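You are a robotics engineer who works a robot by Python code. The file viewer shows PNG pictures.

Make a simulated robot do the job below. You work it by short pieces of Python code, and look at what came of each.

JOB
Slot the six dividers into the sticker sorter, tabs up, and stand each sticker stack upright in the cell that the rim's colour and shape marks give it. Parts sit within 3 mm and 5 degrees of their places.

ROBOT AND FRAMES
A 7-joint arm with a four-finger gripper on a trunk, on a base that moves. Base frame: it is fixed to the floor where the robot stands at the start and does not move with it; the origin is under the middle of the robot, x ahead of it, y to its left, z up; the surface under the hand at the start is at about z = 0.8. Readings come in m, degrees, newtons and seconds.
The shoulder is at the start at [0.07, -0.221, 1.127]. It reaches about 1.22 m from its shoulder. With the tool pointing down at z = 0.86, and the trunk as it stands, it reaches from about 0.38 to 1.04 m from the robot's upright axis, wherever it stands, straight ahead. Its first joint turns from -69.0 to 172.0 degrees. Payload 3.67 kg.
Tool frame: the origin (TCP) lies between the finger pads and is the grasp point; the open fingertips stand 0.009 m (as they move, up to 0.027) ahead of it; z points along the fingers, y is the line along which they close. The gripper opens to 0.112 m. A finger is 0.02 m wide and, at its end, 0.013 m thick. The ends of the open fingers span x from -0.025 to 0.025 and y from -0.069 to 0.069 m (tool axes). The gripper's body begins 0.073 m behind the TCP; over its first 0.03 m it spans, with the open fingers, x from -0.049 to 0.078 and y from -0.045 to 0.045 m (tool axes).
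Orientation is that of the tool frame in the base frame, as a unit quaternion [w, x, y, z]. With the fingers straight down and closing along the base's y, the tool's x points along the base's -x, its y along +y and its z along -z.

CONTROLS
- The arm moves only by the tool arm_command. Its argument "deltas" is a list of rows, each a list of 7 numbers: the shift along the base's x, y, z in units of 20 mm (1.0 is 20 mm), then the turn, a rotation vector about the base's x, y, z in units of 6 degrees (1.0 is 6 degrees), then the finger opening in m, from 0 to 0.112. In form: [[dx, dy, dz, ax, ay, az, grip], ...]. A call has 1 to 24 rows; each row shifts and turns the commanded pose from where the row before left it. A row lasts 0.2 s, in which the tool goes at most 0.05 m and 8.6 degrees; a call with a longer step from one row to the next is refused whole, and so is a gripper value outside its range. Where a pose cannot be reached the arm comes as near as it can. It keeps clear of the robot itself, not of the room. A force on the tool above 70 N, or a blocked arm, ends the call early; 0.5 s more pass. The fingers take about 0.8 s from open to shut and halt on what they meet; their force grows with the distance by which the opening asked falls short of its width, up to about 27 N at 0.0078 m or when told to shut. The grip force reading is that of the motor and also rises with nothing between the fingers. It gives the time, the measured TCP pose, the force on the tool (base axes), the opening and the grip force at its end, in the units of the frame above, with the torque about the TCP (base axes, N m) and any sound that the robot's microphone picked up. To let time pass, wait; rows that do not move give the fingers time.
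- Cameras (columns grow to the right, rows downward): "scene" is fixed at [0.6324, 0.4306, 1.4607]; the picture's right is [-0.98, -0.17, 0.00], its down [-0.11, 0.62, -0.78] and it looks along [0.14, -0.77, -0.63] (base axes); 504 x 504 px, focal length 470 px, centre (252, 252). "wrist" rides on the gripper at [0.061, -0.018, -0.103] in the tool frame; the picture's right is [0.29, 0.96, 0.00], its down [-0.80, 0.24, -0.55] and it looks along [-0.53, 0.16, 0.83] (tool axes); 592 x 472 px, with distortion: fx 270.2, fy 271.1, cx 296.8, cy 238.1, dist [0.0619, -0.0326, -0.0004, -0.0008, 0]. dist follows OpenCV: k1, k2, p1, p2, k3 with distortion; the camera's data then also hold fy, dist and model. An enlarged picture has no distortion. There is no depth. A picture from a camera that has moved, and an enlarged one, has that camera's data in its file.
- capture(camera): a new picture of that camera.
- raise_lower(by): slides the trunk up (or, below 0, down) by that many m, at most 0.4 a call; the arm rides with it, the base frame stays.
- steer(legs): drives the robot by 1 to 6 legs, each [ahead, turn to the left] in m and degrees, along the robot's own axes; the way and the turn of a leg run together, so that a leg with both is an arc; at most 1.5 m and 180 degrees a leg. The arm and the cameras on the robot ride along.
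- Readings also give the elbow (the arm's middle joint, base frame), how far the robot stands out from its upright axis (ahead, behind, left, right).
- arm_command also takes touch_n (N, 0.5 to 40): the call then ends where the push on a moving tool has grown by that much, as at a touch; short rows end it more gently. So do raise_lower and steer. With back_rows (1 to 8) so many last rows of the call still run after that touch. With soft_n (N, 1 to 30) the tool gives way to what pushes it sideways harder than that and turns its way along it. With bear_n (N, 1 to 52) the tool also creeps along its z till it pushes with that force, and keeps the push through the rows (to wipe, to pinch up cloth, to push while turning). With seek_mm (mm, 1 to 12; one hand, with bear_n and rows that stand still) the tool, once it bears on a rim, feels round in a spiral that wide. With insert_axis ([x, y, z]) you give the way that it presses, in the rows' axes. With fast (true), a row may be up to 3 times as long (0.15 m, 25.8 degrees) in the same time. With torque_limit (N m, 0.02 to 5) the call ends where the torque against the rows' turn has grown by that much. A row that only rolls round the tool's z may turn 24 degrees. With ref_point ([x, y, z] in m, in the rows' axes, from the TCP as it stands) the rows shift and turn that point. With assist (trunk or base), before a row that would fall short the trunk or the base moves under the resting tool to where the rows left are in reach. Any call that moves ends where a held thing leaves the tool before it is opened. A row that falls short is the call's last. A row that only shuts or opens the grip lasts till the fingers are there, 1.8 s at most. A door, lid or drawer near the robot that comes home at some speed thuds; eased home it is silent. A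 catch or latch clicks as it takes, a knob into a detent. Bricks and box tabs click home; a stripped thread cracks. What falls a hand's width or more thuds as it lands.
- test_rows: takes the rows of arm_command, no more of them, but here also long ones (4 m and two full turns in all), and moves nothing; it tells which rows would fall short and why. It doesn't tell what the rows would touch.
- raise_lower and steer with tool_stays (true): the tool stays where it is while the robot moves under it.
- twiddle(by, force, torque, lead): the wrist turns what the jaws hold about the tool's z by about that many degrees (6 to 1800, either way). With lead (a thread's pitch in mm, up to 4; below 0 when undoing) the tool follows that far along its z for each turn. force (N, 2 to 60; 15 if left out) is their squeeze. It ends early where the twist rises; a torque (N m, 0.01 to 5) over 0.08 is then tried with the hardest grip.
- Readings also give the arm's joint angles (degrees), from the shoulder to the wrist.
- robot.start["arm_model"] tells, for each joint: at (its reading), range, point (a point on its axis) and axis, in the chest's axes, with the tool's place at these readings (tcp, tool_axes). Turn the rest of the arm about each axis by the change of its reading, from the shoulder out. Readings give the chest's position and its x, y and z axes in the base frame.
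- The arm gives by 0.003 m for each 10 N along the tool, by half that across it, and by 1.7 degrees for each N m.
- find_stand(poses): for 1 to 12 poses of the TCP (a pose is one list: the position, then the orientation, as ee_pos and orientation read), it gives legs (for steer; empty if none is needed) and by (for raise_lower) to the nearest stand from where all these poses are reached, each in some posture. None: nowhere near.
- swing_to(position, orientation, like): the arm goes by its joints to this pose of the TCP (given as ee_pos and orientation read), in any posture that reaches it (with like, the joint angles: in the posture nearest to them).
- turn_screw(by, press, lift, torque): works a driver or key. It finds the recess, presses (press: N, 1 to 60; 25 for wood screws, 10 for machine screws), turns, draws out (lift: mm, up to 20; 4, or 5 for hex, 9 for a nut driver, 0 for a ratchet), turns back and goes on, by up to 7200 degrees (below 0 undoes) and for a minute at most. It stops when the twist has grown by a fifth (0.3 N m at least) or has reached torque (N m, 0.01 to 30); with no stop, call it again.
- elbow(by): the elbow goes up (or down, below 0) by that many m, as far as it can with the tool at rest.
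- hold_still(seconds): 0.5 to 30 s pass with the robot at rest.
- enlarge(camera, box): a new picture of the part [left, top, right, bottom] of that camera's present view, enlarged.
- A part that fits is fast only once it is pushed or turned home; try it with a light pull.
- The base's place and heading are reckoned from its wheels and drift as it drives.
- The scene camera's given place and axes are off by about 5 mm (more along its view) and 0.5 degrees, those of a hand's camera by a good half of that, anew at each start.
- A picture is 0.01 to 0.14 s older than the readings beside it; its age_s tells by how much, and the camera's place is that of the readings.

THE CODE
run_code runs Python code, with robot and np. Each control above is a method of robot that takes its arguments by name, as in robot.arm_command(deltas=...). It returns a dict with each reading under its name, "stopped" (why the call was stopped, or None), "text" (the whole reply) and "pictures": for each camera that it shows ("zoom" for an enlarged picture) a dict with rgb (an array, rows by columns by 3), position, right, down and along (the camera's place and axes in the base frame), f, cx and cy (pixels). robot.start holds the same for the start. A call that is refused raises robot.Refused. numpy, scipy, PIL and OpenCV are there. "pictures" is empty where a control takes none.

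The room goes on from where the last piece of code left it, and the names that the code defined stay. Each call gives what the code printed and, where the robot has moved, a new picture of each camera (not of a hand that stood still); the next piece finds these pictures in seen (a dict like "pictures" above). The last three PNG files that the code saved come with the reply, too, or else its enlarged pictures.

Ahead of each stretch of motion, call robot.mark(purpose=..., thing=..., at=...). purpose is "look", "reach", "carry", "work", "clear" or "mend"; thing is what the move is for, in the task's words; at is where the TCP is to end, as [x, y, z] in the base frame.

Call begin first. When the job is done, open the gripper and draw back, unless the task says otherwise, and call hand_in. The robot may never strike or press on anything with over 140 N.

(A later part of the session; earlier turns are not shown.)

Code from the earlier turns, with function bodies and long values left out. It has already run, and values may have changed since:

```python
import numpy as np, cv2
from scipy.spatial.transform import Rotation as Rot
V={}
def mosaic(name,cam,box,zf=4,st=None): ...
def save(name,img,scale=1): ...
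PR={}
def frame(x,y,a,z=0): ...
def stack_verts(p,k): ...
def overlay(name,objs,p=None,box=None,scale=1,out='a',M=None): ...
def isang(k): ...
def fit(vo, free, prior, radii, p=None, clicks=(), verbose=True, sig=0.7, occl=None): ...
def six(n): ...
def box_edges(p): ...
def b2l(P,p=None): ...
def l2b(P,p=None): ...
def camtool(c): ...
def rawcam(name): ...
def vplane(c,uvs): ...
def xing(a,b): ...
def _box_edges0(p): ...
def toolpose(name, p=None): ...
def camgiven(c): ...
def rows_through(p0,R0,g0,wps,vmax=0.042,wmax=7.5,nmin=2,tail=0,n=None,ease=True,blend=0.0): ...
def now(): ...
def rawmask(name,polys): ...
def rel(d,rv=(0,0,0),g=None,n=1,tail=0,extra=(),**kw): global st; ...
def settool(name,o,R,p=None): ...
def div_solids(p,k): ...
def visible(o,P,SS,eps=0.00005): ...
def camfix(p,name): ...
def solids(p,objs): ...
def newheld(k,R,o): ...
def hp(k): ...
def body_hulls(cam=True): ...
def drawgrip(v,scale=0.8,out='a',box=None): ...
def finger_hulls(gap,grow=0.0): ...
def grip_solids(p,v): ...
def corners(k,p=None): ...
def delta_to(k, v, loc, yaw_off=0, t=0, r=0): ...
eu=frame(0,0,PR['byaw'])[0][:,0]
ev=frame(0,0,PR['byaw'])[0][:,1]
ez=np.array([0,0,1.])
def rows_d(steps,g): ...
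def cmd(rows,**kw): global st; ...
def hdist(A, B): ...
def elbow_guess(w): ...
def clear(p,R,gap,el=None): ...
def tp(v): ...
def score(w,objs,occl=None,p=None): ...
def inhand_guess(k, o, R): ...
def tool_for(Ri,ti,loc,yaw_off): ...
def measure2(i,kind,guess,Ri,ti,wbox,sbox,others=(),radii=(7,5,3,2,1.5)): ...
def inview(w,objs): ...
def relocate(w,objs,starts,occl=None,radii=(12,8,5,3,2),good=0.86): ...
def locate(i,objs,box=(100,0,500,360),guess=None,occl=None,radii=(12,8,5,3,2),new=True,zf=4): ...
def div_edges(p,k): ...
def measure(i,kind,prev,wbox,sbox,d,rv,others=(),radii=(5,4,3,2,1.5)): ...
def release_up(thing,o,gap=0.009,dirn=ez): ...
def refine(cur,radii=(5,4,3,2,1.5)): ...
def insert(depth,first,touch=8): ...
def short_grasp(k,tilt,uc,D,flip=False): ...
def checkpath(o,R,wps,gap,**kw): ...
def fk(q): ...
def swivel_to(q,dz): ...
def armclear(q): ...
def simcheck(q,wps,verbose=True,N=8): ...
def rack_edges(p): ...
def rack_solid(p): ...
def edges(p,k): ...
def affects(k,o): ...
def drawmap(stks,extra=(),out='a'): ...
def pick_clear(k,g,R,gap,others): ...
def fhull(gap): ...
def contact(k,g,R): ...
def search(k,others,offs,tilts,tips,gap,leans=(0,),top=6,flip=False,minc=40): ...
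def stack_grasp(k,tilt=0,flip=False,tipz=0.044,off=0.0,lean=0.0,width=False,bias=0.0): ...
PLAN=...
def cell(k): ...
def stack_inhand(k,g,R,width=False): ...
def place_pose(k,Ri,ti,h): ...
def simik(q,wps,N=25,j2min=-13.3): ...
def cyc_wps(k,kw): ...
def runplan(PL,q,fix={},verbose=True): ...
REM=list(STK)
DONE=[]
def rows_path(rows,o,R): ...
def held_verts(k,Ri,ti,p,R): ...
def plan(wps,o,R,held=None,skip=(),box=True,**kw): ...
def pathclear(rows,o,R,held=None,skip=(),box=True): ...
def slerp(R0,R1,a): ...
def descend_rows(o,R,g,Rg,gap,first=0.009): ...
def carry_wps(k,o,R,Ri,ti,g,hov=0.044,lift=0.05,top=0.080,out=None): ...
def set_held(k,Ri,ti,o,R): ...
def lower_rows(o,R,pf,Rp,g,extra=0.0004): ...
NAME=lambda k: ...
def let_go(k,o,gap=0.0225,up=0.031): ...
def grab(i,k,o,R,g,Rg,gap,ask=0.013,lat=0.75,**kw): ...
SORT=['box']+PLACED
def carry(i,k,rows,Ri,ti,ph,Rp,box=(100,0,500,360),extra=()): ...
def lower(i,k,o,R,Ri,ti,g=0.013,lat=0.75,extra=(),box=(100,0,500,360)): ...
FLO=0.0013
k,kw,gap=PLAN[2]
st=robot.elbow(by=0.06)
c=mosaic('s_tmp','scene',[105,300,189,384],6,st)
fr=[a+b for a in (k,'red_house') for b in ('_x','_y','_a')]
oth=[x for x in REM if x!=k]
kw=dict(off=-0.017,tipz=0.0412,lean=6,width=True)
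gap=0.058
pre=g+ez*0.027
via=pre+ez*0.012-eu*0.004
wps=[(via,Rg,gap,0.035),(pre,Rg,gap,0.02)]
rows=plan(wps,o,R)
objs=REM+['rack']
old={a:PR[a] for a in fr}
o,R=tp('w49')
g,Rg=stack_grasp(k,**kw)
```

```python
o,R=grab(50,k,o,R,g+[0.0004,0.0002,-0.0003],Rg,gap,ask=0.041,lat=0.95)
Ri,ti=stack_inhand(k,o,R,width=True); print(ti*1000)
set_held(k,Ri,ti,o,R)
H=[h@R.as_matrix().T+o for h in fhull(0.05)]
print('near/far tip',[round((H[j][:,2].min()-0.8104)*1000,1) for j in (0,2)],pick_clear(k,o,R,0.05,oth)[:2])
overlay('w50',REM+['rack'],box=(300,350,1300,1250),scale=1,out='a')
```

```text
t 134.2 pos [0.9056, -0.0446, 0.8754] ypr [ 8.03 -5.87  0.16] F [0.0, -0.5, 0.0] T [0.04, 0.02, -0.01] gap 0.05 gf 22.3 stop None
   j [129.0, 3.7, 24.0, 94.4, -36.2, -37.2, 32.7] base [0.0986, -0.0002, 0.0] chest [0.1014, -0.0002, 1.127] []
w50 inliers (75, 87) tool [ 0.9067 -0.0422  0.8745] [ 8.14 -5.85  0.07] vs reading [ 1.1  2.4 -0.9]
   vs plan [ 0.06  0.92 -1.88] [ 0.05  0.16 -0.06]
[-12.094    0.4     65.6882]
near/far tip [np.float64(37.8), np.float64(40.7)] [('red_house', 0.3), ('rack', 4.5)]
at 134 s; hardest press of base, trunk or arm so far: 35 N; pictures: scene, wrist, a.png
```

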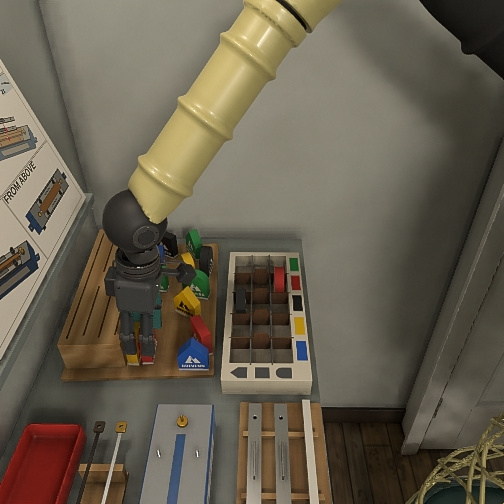

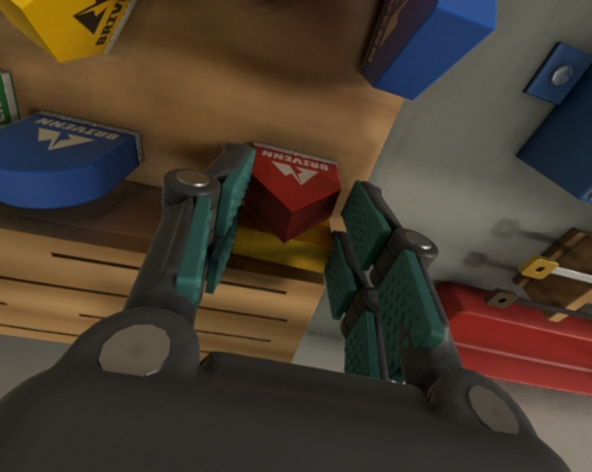

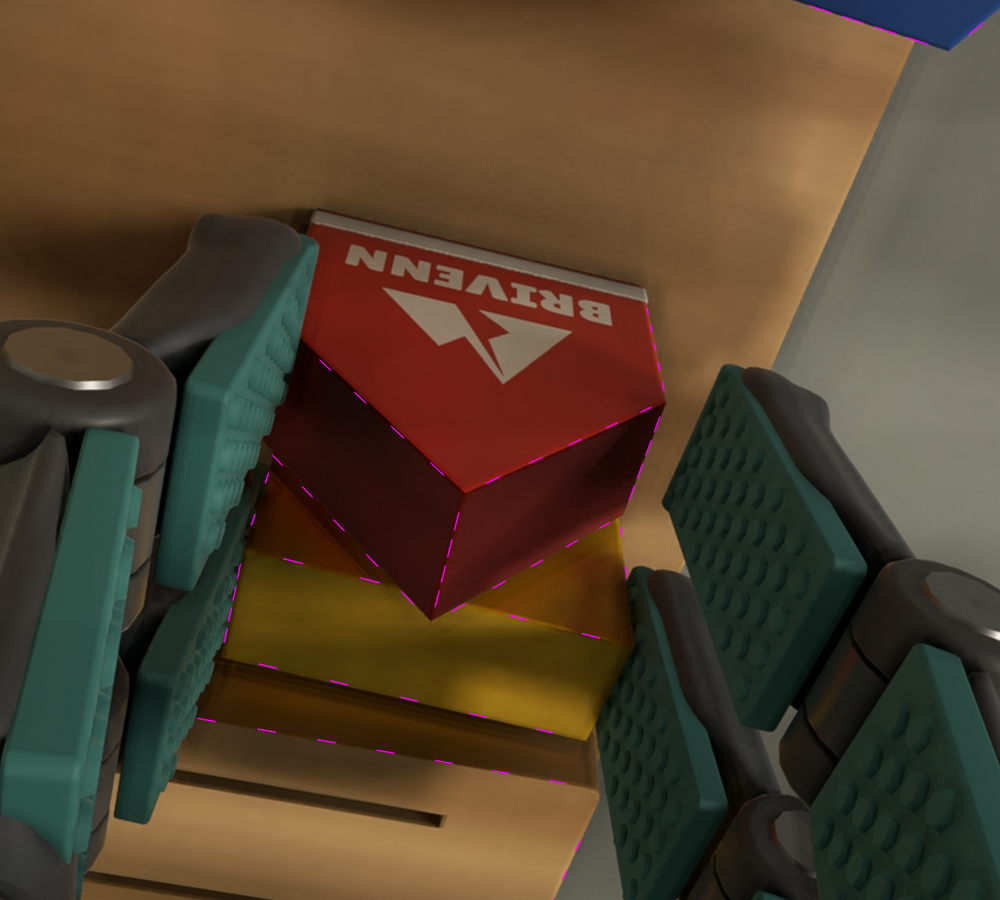

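```python
robot.mark(purpose='carry',thing=NAME(k),at=list(place_pose(k,Ri,ti,FLO)[0]))
cmd(rows_d([ez*0.004,ez*0.008+eu*0.0005,ez*0.008+eu*0.0003],0.041),touch_n=8)
o1=o+ez*0.020+eu*0.0008
set_held(k,Ri,ti,o1,R)
o,R=locate(51,oth+['rack'],occl=REM+['rack'],guess=(o1,R))
set_held(k,Ri,ti,o,R)
overlay('w51',REM+['rack'],box=(300,350,1300,1250),scale=0.9,out='a')
c=mosaic('s_tmp','scene',[105,300,189,384],6,st); save('b',c['rgb'],1.4)
```

```text
t 135.5 pos [0.9059, -0.0447, 0.8962] ypr [ 8.03 -5.87  0.16] F [-0.1, -0.9, -0.2] T [-0.02, 0.05, 0.0] gap 0.05 gf 21.8 stop None
   j [130.5, 4.3, 24.4, 94.4, -35.5, -38.8, 32.0] base [0.0986, -0.0002, 0.0] chest [0.1014, -0.0001, 1.1269] []
w51 inliers (85, 107) tool [ 0.9075 -0.0441  0.8949] [ 8.18 -5.79  0.14] vs reading [ 1.6  0.6 -1.3]
   vs plan [-0.01 -2.06  0.36] [0.05 0.07 0.05]
at 136 s; hardest press of base, trunk or arm so far: 35 N; pictures: scene, wrist, a.png, b.png
```

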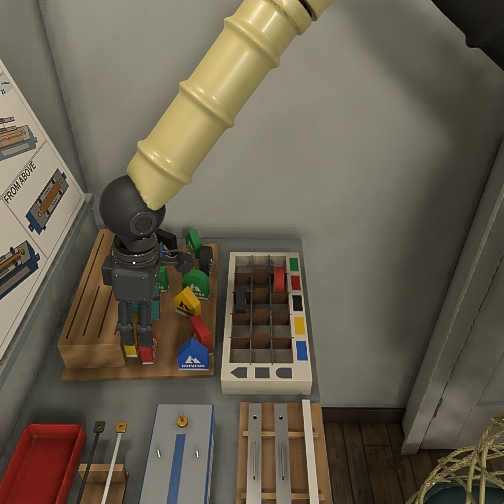

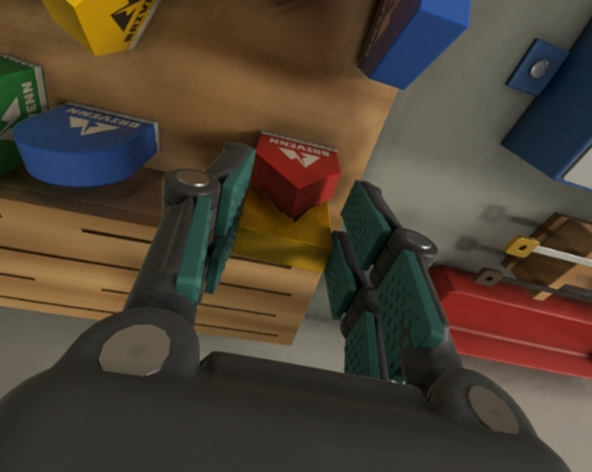

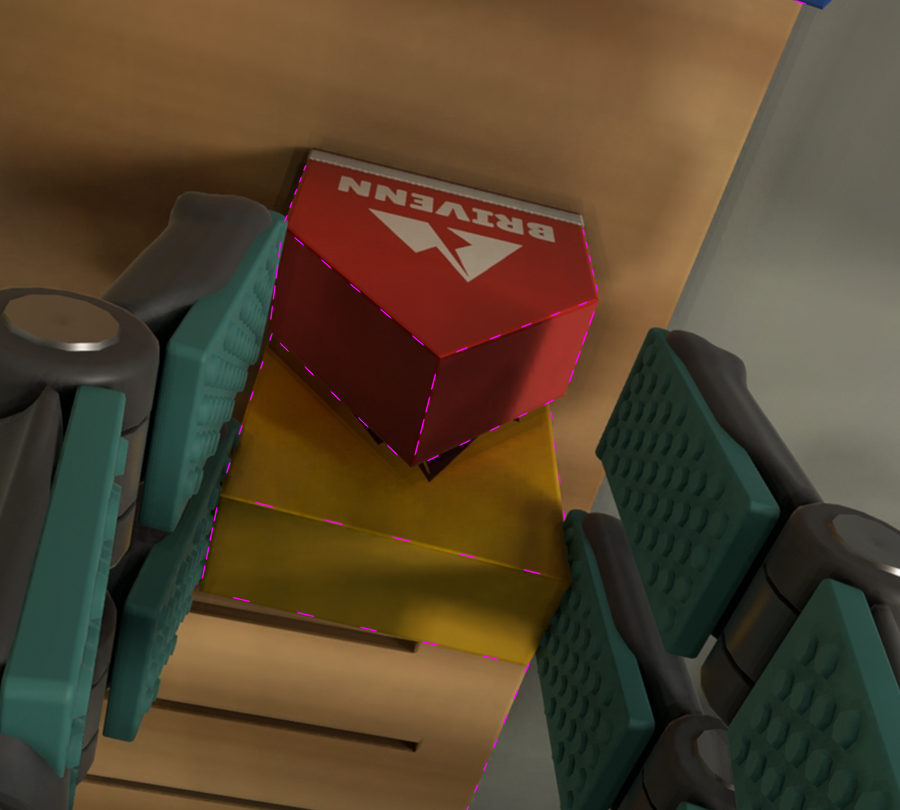

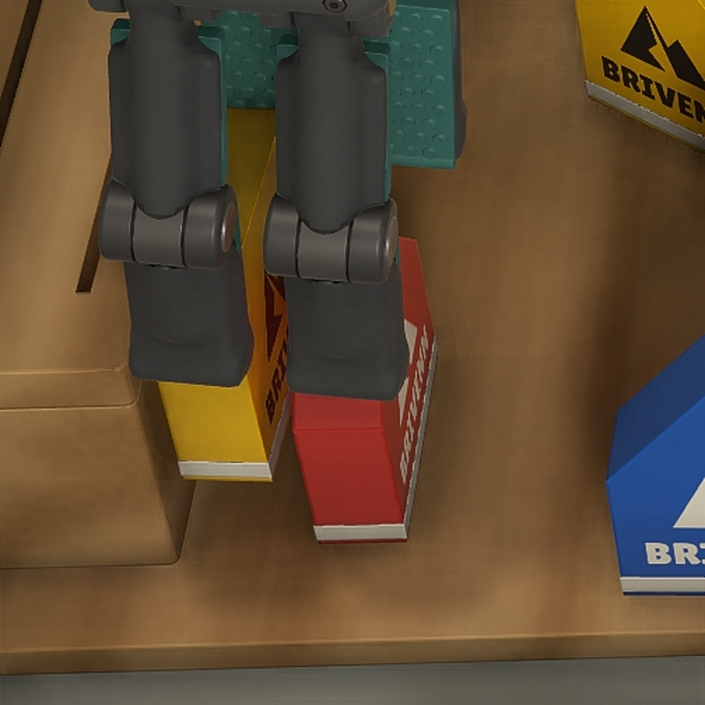

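```python
def carry_wps(k,o,R,Ri,ti,g,hov=0.046,lift=0.05,top=0.082,out=None,vl=0.03):
    z0=(o+R.apply(ti))[2]-PR['zt']; out=np.zeros(3) if out is None else out
    ph,Rp=place_pose(k,Ri,ti,hov); pa,_=place_pose(k,Ri,ti,top+0.001)
    p1=o+ez*(lift-z0)+out; d=pa-o; d[2]=0; u=d/np.linalg.norm(d)
    p2=o+ez*(top-z0)+u*0.008+out
    p3=pa-u*0.010; p4=pa-ez*0.009
    return [(p1,R,g,vl),(p2,slerp(R,Rp,0.03),g,0.025),(p3,slerp(R,Rp,0.97),g),(p4,Rp,g,0.016),(ph,Rp,g,0.02)],ph,Rp
wps,ph,Rp=carry_wps(k,o,R,Ri,ti,0.041,lift=0.078,top=0.089,hov=0.051,vl=0.022)
rows=plan(wps,o,R,held=(k,Ri,ti),vmax=0.038)
print(np.array(rows)[:5].round(2))
def carry(i,k,rows,Ri,ti,ph,Rp,box=(100,0,500,360),extra=(),mark=True):
    if mark: robot.mark(purpose='carry',thing=NAME(k),at=list(place_pose(k,Ri,ti,FLO)[0]))
    cmd(rows); print(st['elbow'])
    assert st['stopped'] is None, st['stopped']
    REM.remove(k); set_held(k,Ri,ti,ph,Rp)
    o,R=locate(i,SORT+list(extra),box=box,occl=SORT+DONE+REM+[k],guess=(ph,Rp))
    set_held(k,Ri,ti,o,R); print('   stack vs cell',((b2l(np.array([PR[k+'_x'],PR[k+'_y'],PR[k+'_z']]))-cell(k))*1000).round(2))
    return o,R
o,R=carry(52,k,rows,Ri,ti,ph,Rp,mark=False)
overlay('w52',SORT+DONE+[k],scale=0.7,out='a')
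```

```text
rows 14 max step 35.5 0.2 [(('held', 'red_house'), (2.7, 0.5)), (('held', 'rack'), (3.6, 2.0)), (('fing', 'rack'), (9.2, 0.5)), (('held', 'tabS'), (10.0, 14.0))]
  tightest ('ball-poster', 19) elbow y -0.3 -0.246 joint margin 17.3 j 4 end [149.   8.  17. 127. -41. -24.  38.]
[[ 0.    0.    0.51  0.    0.    0.    0.04]
 [ 0.    0.    1.03  0.    0.    0.    0.04]
 [ 0.    0.    1.03  0.    0.    0.    0.04]
 [-0.56 -0.2   0.87 -0.   -0.    0.01  0.04]
 [-1.67 -0.61 -0.   -0.   -0.    0.03  0.04]]
t 138.6 pos [0.6964, -0.1211, 0.927] ypr [ 9.21 -5.85 -0.24] F [0.2, -1.2, -0.4] T [0.01, 0.02, -0.02] gap 0.05 gf 22.0 stop None
   j [149.1, 7.0, 17.6, 126.9, -40.6, -24.0, 39.0] base [0.0986, -0.0002, 0.0] chest [0.1014, -0.0002, 1.1266] []
[0.4663, -0.2726, 1.5545]
w52 inliers (339, 421) tool [ 0.698  -0.1195  0.9256] [ 9.24 -5.75 -0.35] vs reading [ 1.6  1.6 -1.4]
   vs plan [-1.14  0.73  1.36] [-0.36  0.04 -0.27]
   stack vs cell [-1.11  0.42 52.33]
at 139 s; hardest press of base, trunk or arm so far: 35 N; pictures: scene, wrist, a.png
```

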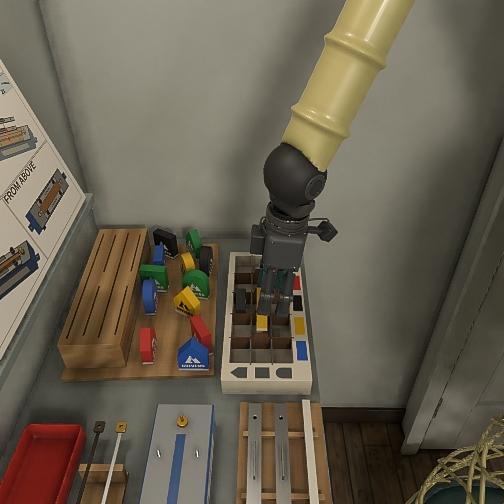

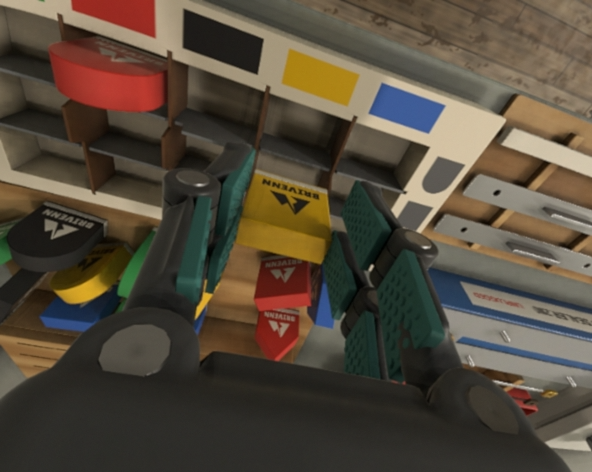

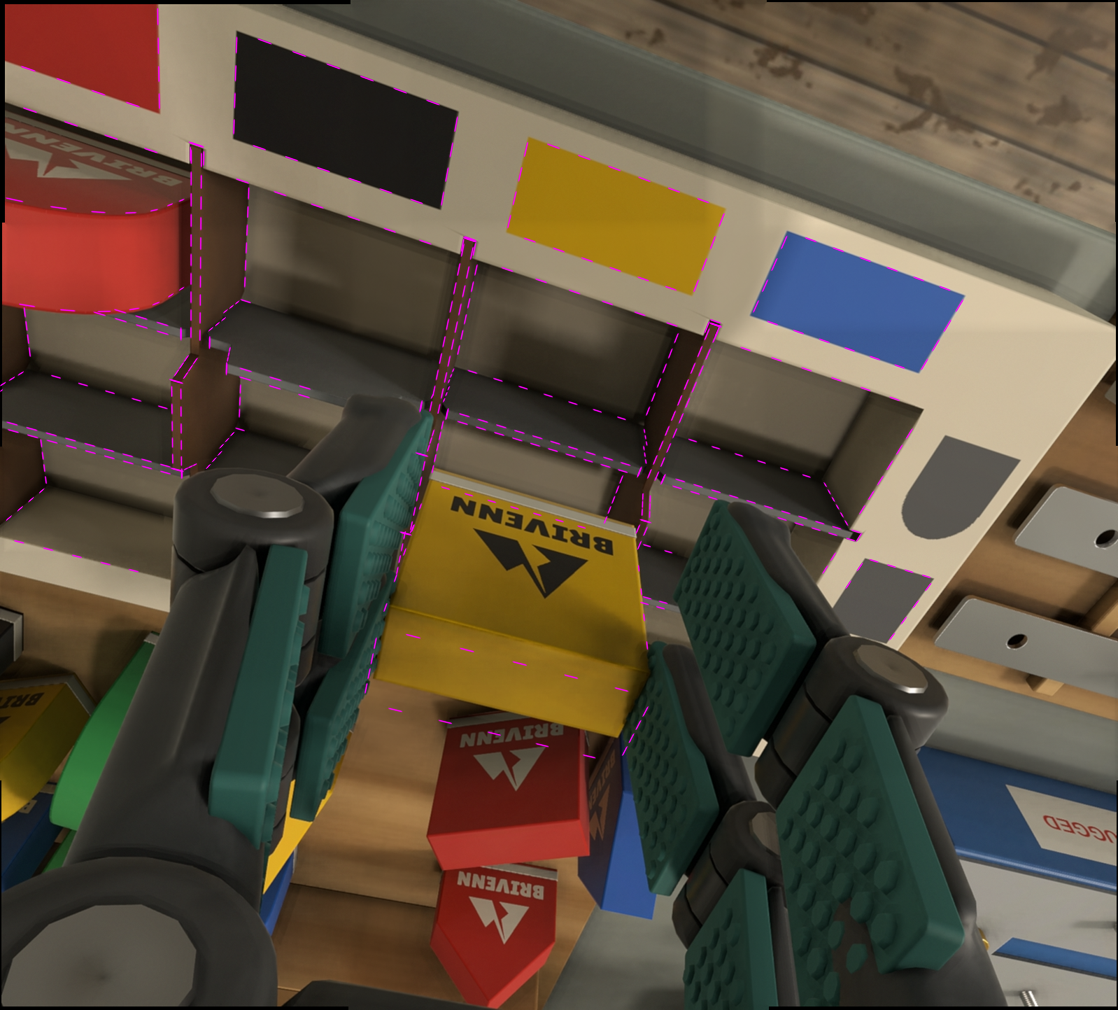

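```python
def stack_frame(p,k):
    R,c=frame(p[k+'_x'],p[k+'_y'],p[k+'_a'],p.get(k+'_z',p['zt']))
    if k+'_rx' in p: R=R@Rot.from_rotvec(np.radians([p[k+'_rx'],p[k+'_ry'],0])).as_matrix()
    return R,c
base={a:PR[a] for a in (k+'_x',k+'_y',k+'_z',k+'_a')}
best=None
for dz,du in ((-0.007,0),(-0.003,-0.003),(0,-0.004),(-0.005,-0.0015)):
    PR.update(base); PR[k+'_z']+=dz; PR[k+'_x']+=du; PR[k+'_rx']=0.; PR[k+'_ry']=0.
    f6=[k+s for s in ('_x','_y','_z','_a','_rx','_ry')]
    fit({'w52':[k]},f6,{},(14,9,5,3,2),verbose=False,occl={'w52':[k]}); s=score('w52',[k])
    print(s,((b2l(np.array([PR[k+'_x'],PR[k+'_y'],PR[k+'_z']]))-cell(k))*1000).round(2),[round(PR[k+s_],2) for s_ in ('_a','_rx','_ry')])
    if best is None or s[0]>best[0]: best=(s[0],{a:PR[a] for a in f6})
PR.update(best[1])
overlay('w52',[k],box=(450,550,1100,1200),scale=1.4,out='a')
c=mosaic('s_tmp','scene',[230,270,314,354],6,st); save('b',c['rgb'],1.6)
p=robot.capture(camera='wrist'); print(p['text'][:300])
```

```text
(17, 23) [-1.49  0.31 45.42] [np.float64(8.96), np.float64(-0.48), np.float64(0.36)]
(18, 23) [-1.24  0.27 45.86] [np.float64(8.86), np.float64(-0.56), np.float64(-0.43)]
(15, 18) [-3.41  0.32 53.54] [np.float64(8.12), np.float64(-1.09), np.float64(-3.17)]
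(15, 23) [-1.41  0.29 45.52] [np.float64(8.93), np.float64(-0.51), np.float64(0.14)]
taken
at 139 s; hardest press of base, trunk or arm so far: 35 N; pictures: a.png, b.png
```

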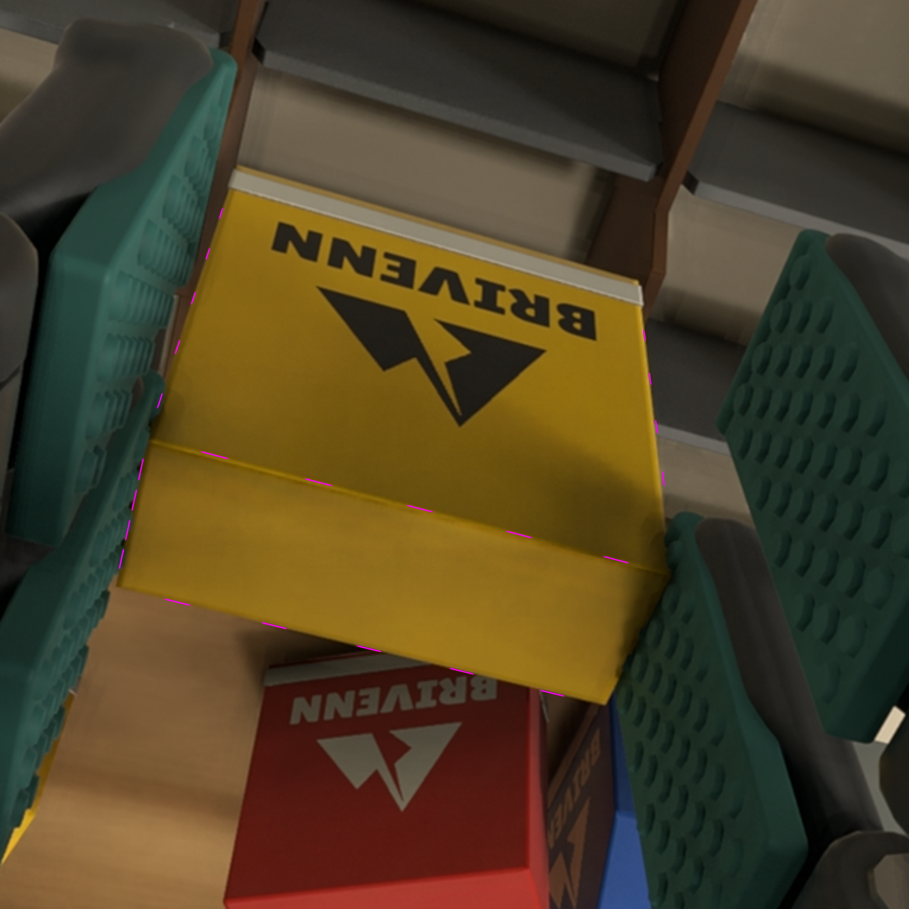

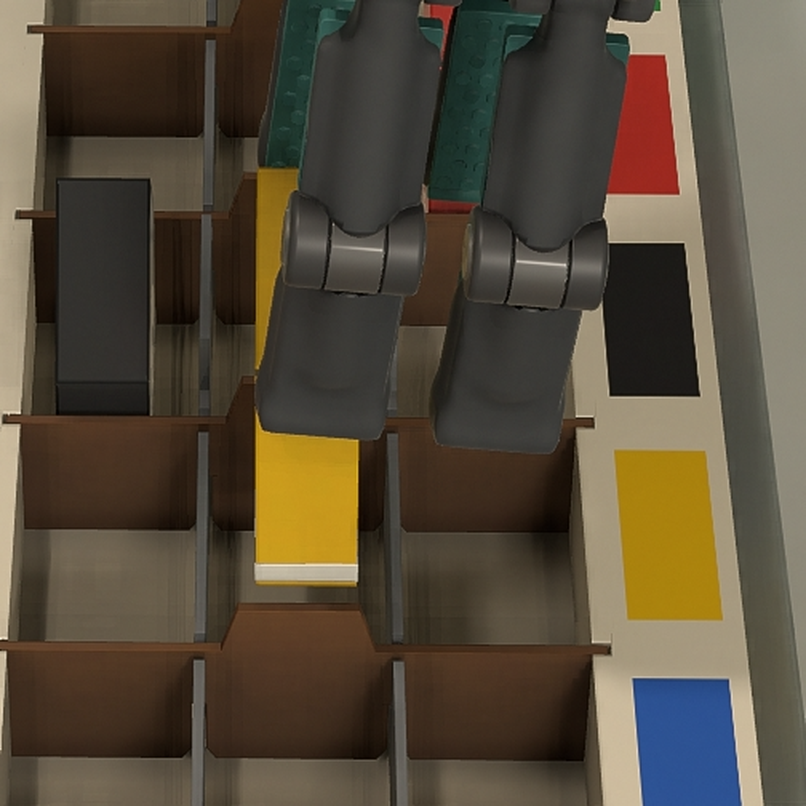

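```python
Rs,c=stack_frame(PR,k); Ri=R.as_matrix().T@Rs; ti=(c-o)@R.as_matrix()
PR.pop(k+'_rx');PR.pop(k+'_ry')
pf=o+eu*0.0012+ev*0.0002-ez*(0.0457-FLO)
cmd(lower_rows(o,R,pf,R,0.041,extra=0.0006),touch_n=3)
set_held(k,Ri,ti,pf,R)
o,R=locate(53,SORT,occl=SORT+DONE+[k],guess=(pf,R))
set_held(k,Ri,ti,o,R)
def cellerr(k): return ((b2l(np.array([PR[k+'_x'],PR[k+'_y'],PR[k+'_z']]))-cell(k)-[0,0,FLO])*1000).round(2),round((PR[k+'_a']-PR['byaw']+90)%180-90,2)
print(cellerr(k))
fit({'w53':[k]},f6[:4],{},(9,5,3,2),occl={'w53':SORT+[k]}); print(cellerr(k))
overlay('w53',SORT+DONE+[k],scale=0.7,out='a')
```

```text
t 141.2 pos [0.6986, -0.1211, 0.8816] ypr [ 9.21 -5.96 -0.25] F [-0.4, -0.2, 1.3] T [0.03, 0.01, 0.03] gap 0.05 gf 22.6 stop stopped in row 5: the force on the tool changed by as much as was asked; the commanded pose now lies on the row's line, as far along as the tool got
   j [145.1, 3.4, 15.1, 126.8, -41.4, -18.1, 40.1] base [0.0986, -0.0002, 0.0] chest [0.1013, -0.0001, 1.1265] []
w53 inliers (303, 390) tool [ 0.6993 -0.12    0.882 ] [ 9.22 -5.82 -0.44] vs reading [0.7 1.1 0.4]
   vs plan [ 0.17 -0.94  0.81] [-0.08 -0.08 -0.03]
(array([ 0.06, -0.6 ,  1.  ]), np.float64(-0.65))
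w53 21 med 0.59 in1 0.81 | 
(array([ 0.13, -0.28,  0.51]), np.float64(0.15))
at 141 s; hardest press of base, trunk or arm so far: 35 N; pictures: scene, wrist, a.png
```

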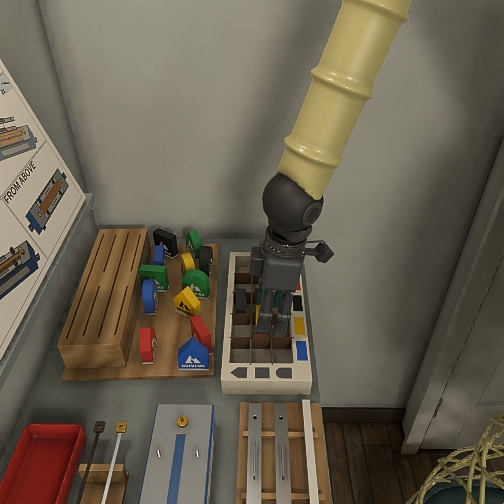

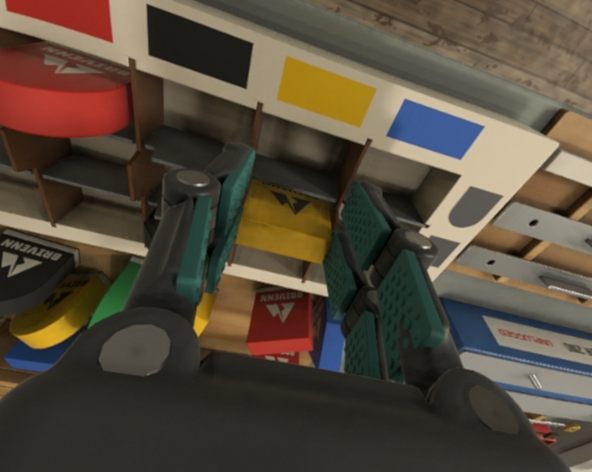

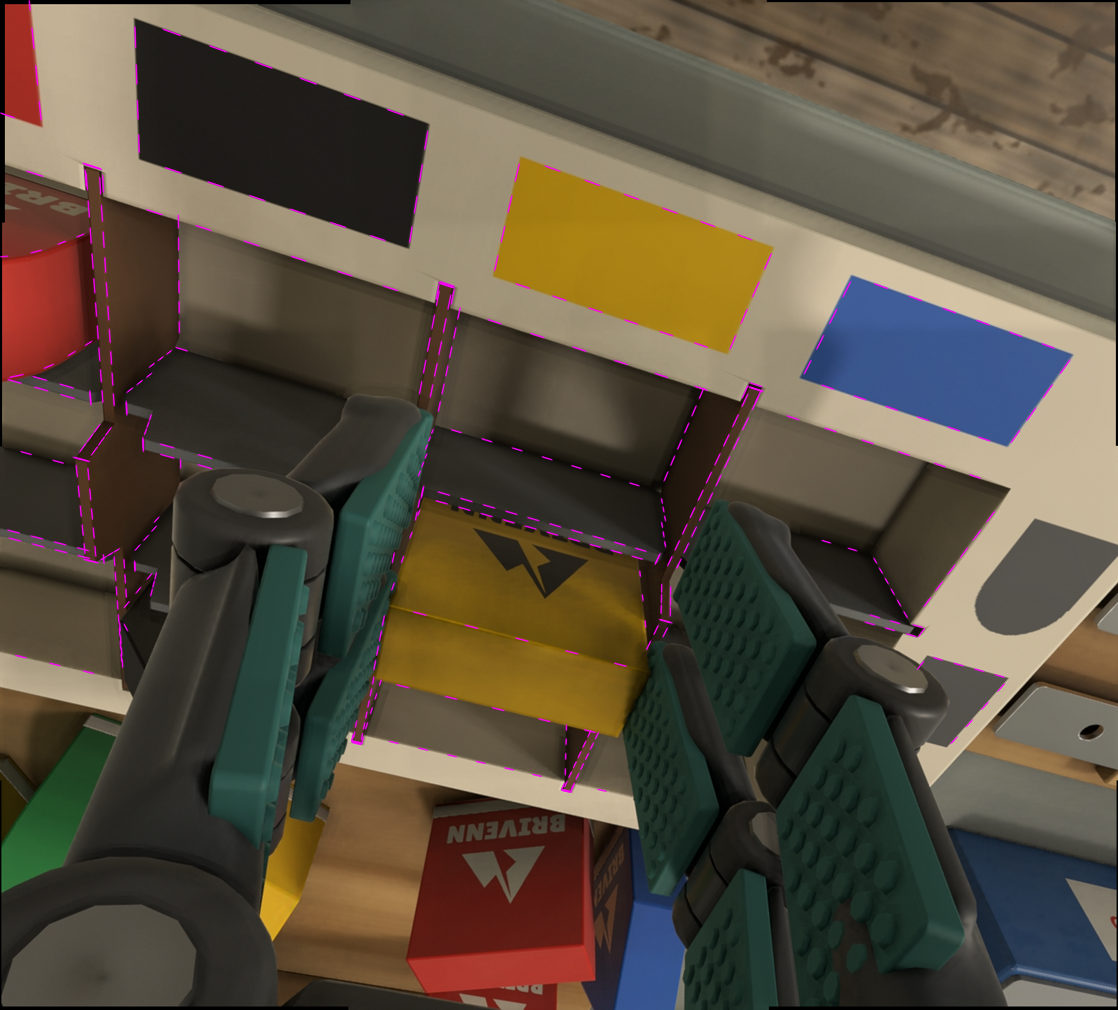

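```python
PR[k+'_z']=PR['zt']
o=let_go(k,o,gap=0.056,up=0.030)
def next_plan(k,kw,gap,o,R,preh=0.073,zmin=0.922,f1=0.15,f2=0.92,show_=True):
    g,Rg=stack_grasp(k,**kw); pre=g+ez*(preh-kw.get('tipz',0.044))
    via=o+(pre-o)*f1; via[2]=max(zmin,o[2]); via2=o+(pre-o)*f2; via2[2]=max(zmin-0.002,pre[2]+0.008)
    wps=[(via,slerp(R,Rg,f1*0.8),gap),(via2,slerp(R,Rg,0.96),gap),(pre,Rg,gap,0.02)]
    rows=plan(wps,o,R); print('  pick',pick_clear(k,g,Rg,gap,[x for x in REM if x!=k])[:3],contact(k,g,Rg))
    return g,Rg,pre,rows,wps
k,kw,gap=PLAN[3]
g,Rg,pre,rows,wps=next_plan(k,kw,gap,o,R,preh=0.075)
q=runplan(PLAN[3:],np.array(st['joint angles']))
```

```text
t 142.7 pos [0.697, -0.1193, 0.9128] ypr [ 9.21 -5.85 -0.24] F [-0.4, 0.0, 0.1] T [0.0, 0.04, 0.0] gap 0.0561 gf 0.1 stop None
   j [147.9, 5.6, 16.7, 126.9, -40.1, -21.9, 38.7] base [0.0986, -0.0002, 0.0] chest [0.1014, -0.0, 1.1266] []
  rows 14 max step 24.0 7.8 [(('fing', 'red_house'), (12.1, 14.0)), (('fing', 'blue_house'), (21.2, 7.5)), (('fing', 'rack'), (21.6, 13.0)), (('fing', 'yellow_square'), (23.4, 0.5))]
  tightest ('ball-poster', 18) elbow y -0.261 -0.132 joint margin 13.8 j 2 end [136.  -9.  10.  94.  -1. -37.  92.]
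  pick [('rack', 9.8), ('blue_house', 29.8), ('red_square', 44.4)] [74, 74]
red_house   tightest ('body-shelf', 13) elbow y -0.248 -0.129 joint margin 13.5 j 2 end [145.   2.   1. 115.  -5. -31.  85.]
        elbow end [ 0.496 -0.24   1.535]
red_square   tightest ('body-shelf', 81) elbow y -0.251 -0.184 joint margin 18.4 j 1 end [148.   3.   0. 120.  -6. -28.  85.]
        elbow end [ 0.48  -0.25   1.546]
blue_house   tightest ('ball-poster', 82) elbow y -0.262 -0.121 joint margin 12.8 j 2 end [147.  -9.  13. 116.   1. -30.  96.]
        elbow end [ 0.48  -0.128  1.537]
yellow_house   tightest ('body-shelf', 64) elbow y -0.294 -0.148 joint margin 15.8 j 2 end [146.  -5.   9. 116.  -1. -30.  93.]
        elbow end [ 0.488 -0.167  1.538]
blue_square   tightest ('body-shelf', 94) elbow y -0.272 -0.124 joint margin 13.1 j 2 end [149.  -9.  14. 121.   1. -27.  96.]
        elbow end [ 0.465 -0.131  1.549]
blue_round   tightest ('ball-shelf', 34) elbow y -0.208 -0.123 joint margin 13.1 j 2 end [152.  -9.  14. 126.   2. -25.  96.]
        elbow end [ 0.447 -0.131  1.56 ]
green_square   tightest ('elbow-sidewall', 20) elbow y -0.359 -0.16 joint margin 17.2 j 2 end [147.   7.  -2. 119. -10. -29.  84.]
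        elbow end [ 0.48  -0.286  1.542]
black_square   tightest ('elbow-sidewall', -13) elbow y -0.391 -0.206 joint margin 18.0 j 1 end [148.  -1.   6. 121.  -6. -27.  92.]
        elbow end [ 0.477 -0.211  1.549]
green_house   tightest ('elbow-sidewall', 11) elbow y -0.371 -0.232 joint margin 21.3 j 1 end [145.   8.  -1. 113. -11. -32.  85.]
        elbow end [ 0.497 -0.292  1.529]
black_round   tightest ('forearm-sidewall', 84) elbow y -0.291 -0.224 joint margin 15.6 j 1 end [150.   1.   4. 126.  -8. -25.  91.]
        elbow end [ 0.462 -0.229  1.56 ]
yellow_round   tightest ('elbow-sidewall', 67) elbow y -0.315 -0.172 joint margin 15.2 j 1 end [151.  -4.  10. 126.  -4. -24.  95.]
        elbow end [ 0.457 -0.18   1.562]
green_round   tightest ('elbow-sidewall', 14) elbow y -0.371 -0.203 joint margin 16.1 j 1 end [150.   9.  -3. 123. -14. -27.  86.]
        elbow end [ 0.462 -0.304  1.552]
at 143 s; hardest press of base, trunk or arm so far: 35 N; pictures: scene, wrist
```

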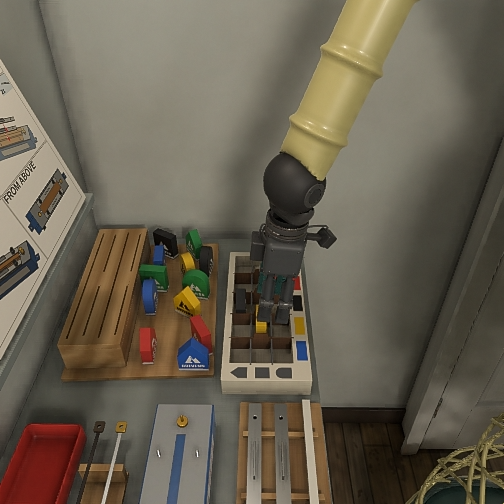

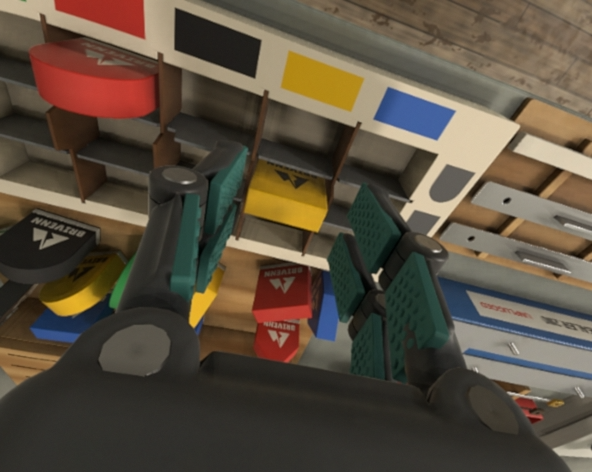

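```python
def reach(i,k,rows,g,pre,Rg,also=()):
    assert pathclear(rows,o,R)[0][1][0]>8
    robot.mark(purpose='reach',thing=NAME(k),at=list(g))
    cmd(rows); print(st['elbow'])
    assert st['stopped'] is None, st['stopped']
    return locate(i,REM+['rack']+list(also),guess=(pre,Rg))
o,R=reach(54,k,rows,g,pre,Rg)
overlay('w54',REM+['rack'],scale=0.6,out='a')
```

```text
t 145.8 pos [0.901, -0.0465, 0.9104] ypr [-77.56   0.22   3.94] F [0.8, 0.9, -0.4] T [-0.03, 0.02, 0.01] gap 0.0278 gf 0.1 stop None
   j [136.0, -9.3, 10.0, 94.2, -0.4, -37.1, 91.4] base [0.0986, -0.0002, 0.0] chest [0.1011, -0.0006, 1.1266] []
[0.5533, -0.1341, 1.471]
w54 inliers (190, 225) tool [ 0.9004 -0.0454  0.9103] [-77.5    0.24   3.78] vs reading [-0.6  1.1 -0.1]
   vs plan [-1.22  0.49 -0.2 ] [ 0.18  0.27 -0.1 ]
at 146 s; hardest press of base, trunk or arm so far: 35 N; pictures: scene, wrist, a.png
```

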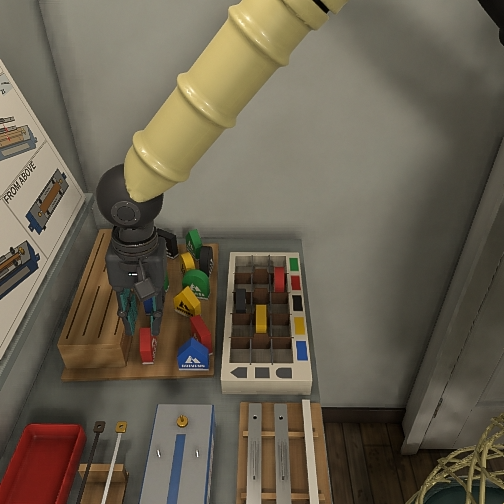

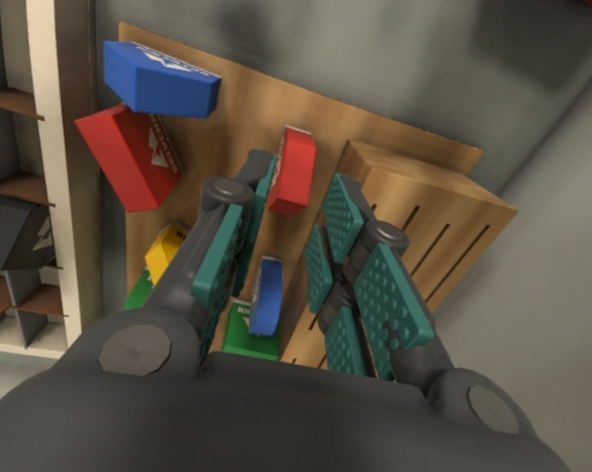

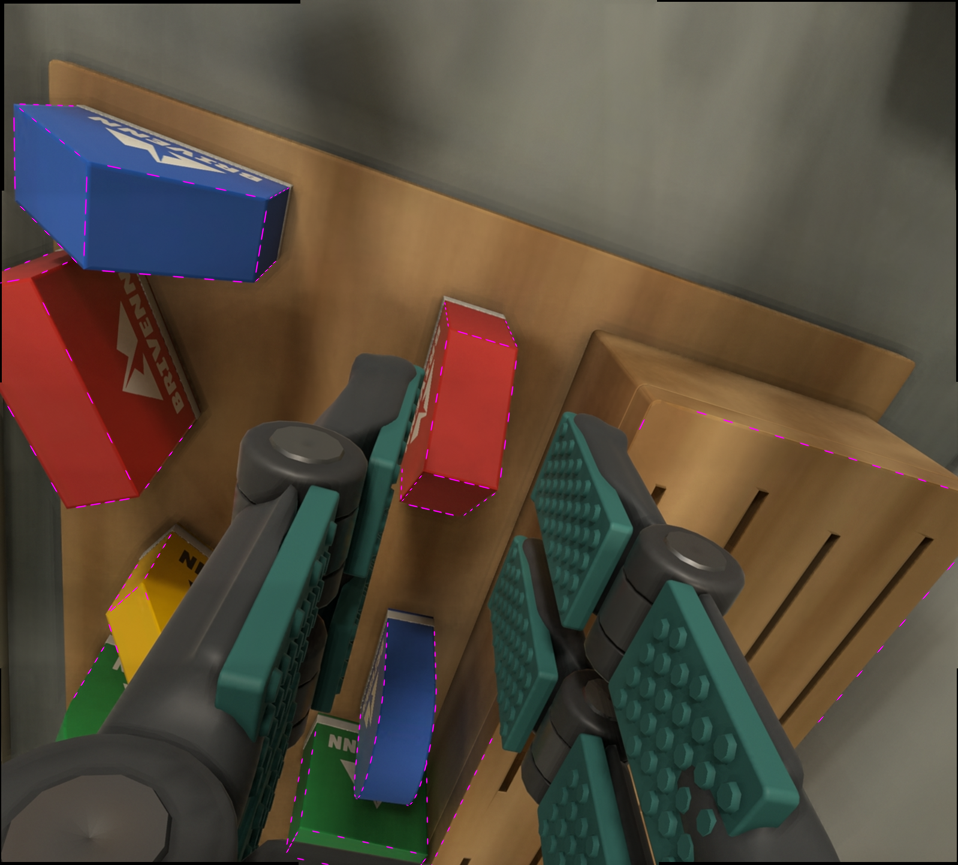

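```python
kw=dict(tipz=0.042,lean=4); g,Rg=stack_grasp(k,**kw)
o,R=grab(55,k,o,R,g+[0,0.0004,0],Rg,gap,ask=0.012)
Ri,ti=stack_inhand(k,o,R); print(ti*1000)
def set_held(k,Ri,ti,o,R):
    Rs=R.as_matrix()@Ri; c=o+R.apply(ti); PR[k+'_x'],PR[k+'_y'],PR[k+'_z']=c; a,ry,rx=Rot.from_matrix(Rs).as_euler('ZYX',degrees=True)
    PR[k+'_a'],PR[k+'_rx'],PR[k+'_ry']=a,rx,ry
set_held(k,Ri,ti,o,R)
overlay('w55',REM+['rack'],scale=0.7,out='a')
wps,ph,Rp=carry_wps(k,o,R,Ri,ti,0.012,lift=0.045,out=-eu*0.012)
rows=plan(wps,o,R,held=(k,Ri,ti))
```

```text
t 148.5 pos [0.9009, -0.0461, 0.8794] ypr [-77.42  -0.23   4.3 ] F [-0.2, -0.2, 0.4] T [0.0, -0.01, 0.02] gap 0.0184 gf 15.9 stop None
   j [133.6, -10.2, 9.3, 94.2, -0.3, -34.2, 91.4] base [0.0986, -0.0002, 0.0] chest [0.1012, -0.0009, 1.1266] []
w55 inliers (73, 95) tool [ 0.9014 -0.0449  0.8788] [-77.37  -0.13   4.17] vs reading [ 0.5  1.2 -0.6]
   vs plan [-0.23  0.61  1.29] [-0.09 -0.19  0.03]
[-0.583  0.4   68.509]
  rows 13 max step 39.0 1.0 [(('held', 'black_house'), (10.3, 12.0)), (('held', 'tabS'), (13.9, 12.0)), (('held', 'tabL'), (14.5, 12.0)), (('held', 'sorter'), (16.0, 13.0))]
  tightest ('ball-shelf', 23) elbow y -0.237 -0.124 joint margin 12.9 j 2 end [146.   2.   1. 115.  -5. -31.  85.]
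at 149 s; hardest press of base, trunk or arm so far: 35 N; pictures: scene, wrist, a.png
```

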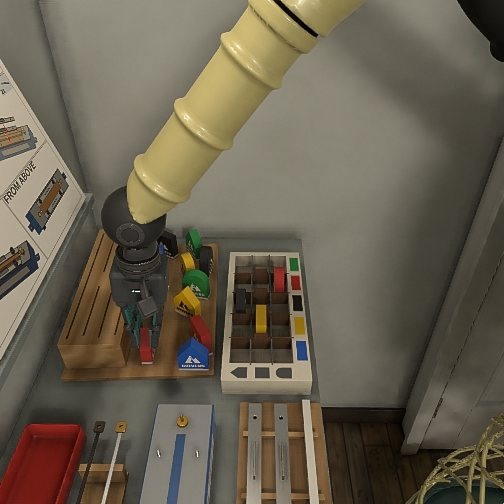

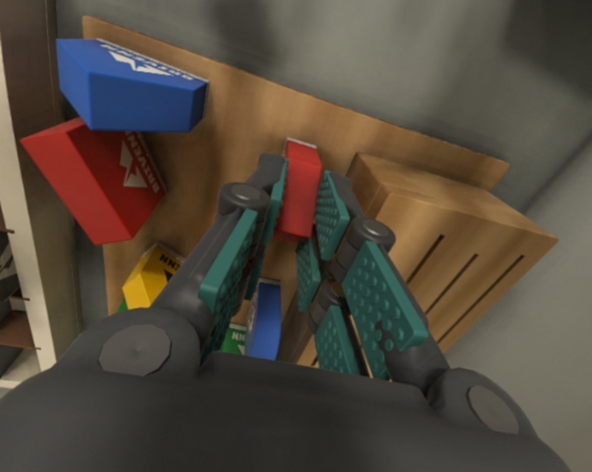

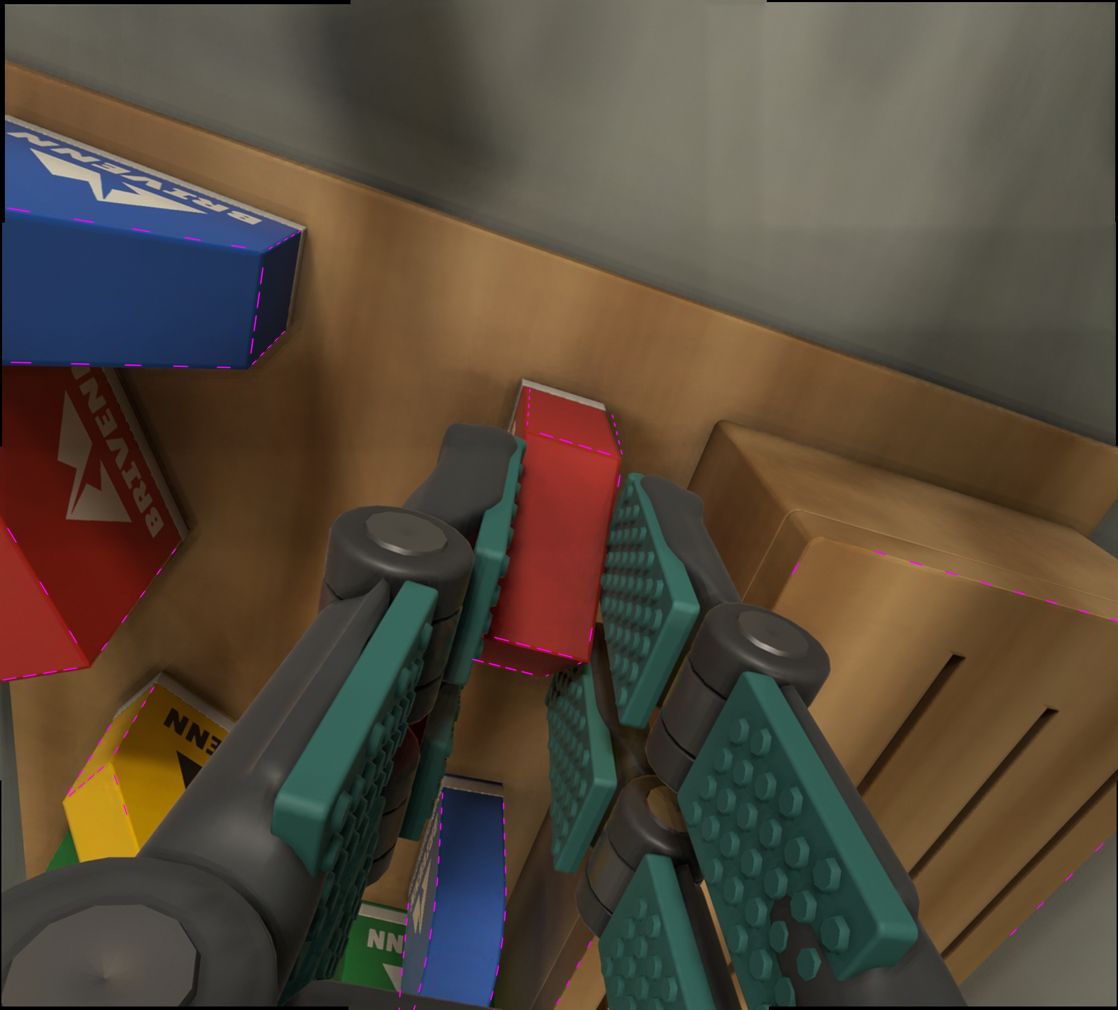

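```python
o,R=carry(56,k,rows,Ri,ti,ph,Rp)
def refit_held(w,k,Ri,ti,sd_t=0.6):
    o,R=tp(w); set_held(k,Ri,ti,o,R); f6=[k+s for s in ('_x','_y','_z','_a','_rx','_ry')]; b={a:PR[a] for a in f6}
    fit({w:[k]},f6,{a:(PR[a],sd_t if isang(a) else 0.0012) for a in f6},(7,5,3,2),verbose=False,occl={w:SORT+DONE+[k]})
    Rs,c=stack_frame(PR,k); Ri2=R.as_matrix().T@Rs; ti2=(c-o)@R.as_matrix()
    print('   in-hand change mm',((ti2-ti)*1000).round(2),'deg',Rot.from_matrix(Ri2@Ri.T).as_rotvec(degrees=True).round(2),score(w,[k],SORT+DONE+[k]))
    PR.update(b); return Ri2,ti2
Ri2,ti2=refit_held('w56',k,Ri,ti)
overlay('w56',SORT+DONE+[k],scale=0.7,out='a')
```

```text
t 150.1 pos [0.8705, -0.0769, 0.9597] ypr [-78.15  -0.3    3.64] F [0.7, -0.1, 0.6] T [-0.07, 0.04, 0.01] gap 0.0124 gf 0.1 stop stopped in row 6: the held thing left the tool; the commanded pose is now the measured one
   j [142.5, -7.2, 9.2, 100.0, -0.2, -38.2, 89.9] base [0.0987, -0.0002, 0.0] chest [0.1035, 0.0028, 1.127] []
[0.5151, -0.1523, 1.5132]
Traceback (most recent call last):
  File "code124", line 1, in <module>
    o,R=carry(56,k,rows,Ri,ti,ph,Rp)
        ~~~~~^^^^^^^^^^^^^^^^^^^^^^^
  File "code118", line 14, in carry
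    assert st['stopped'] is None, st['stopped']
           ^^^^^^^^^^^^^^^^^^^^^
AssertionError: stopped in row 6: the held thing left the tool; the commanded pose is now the measured one
at 150 s; hardest press of base, trunk or arm so far: 35 N; pictures: scene, wrist
```

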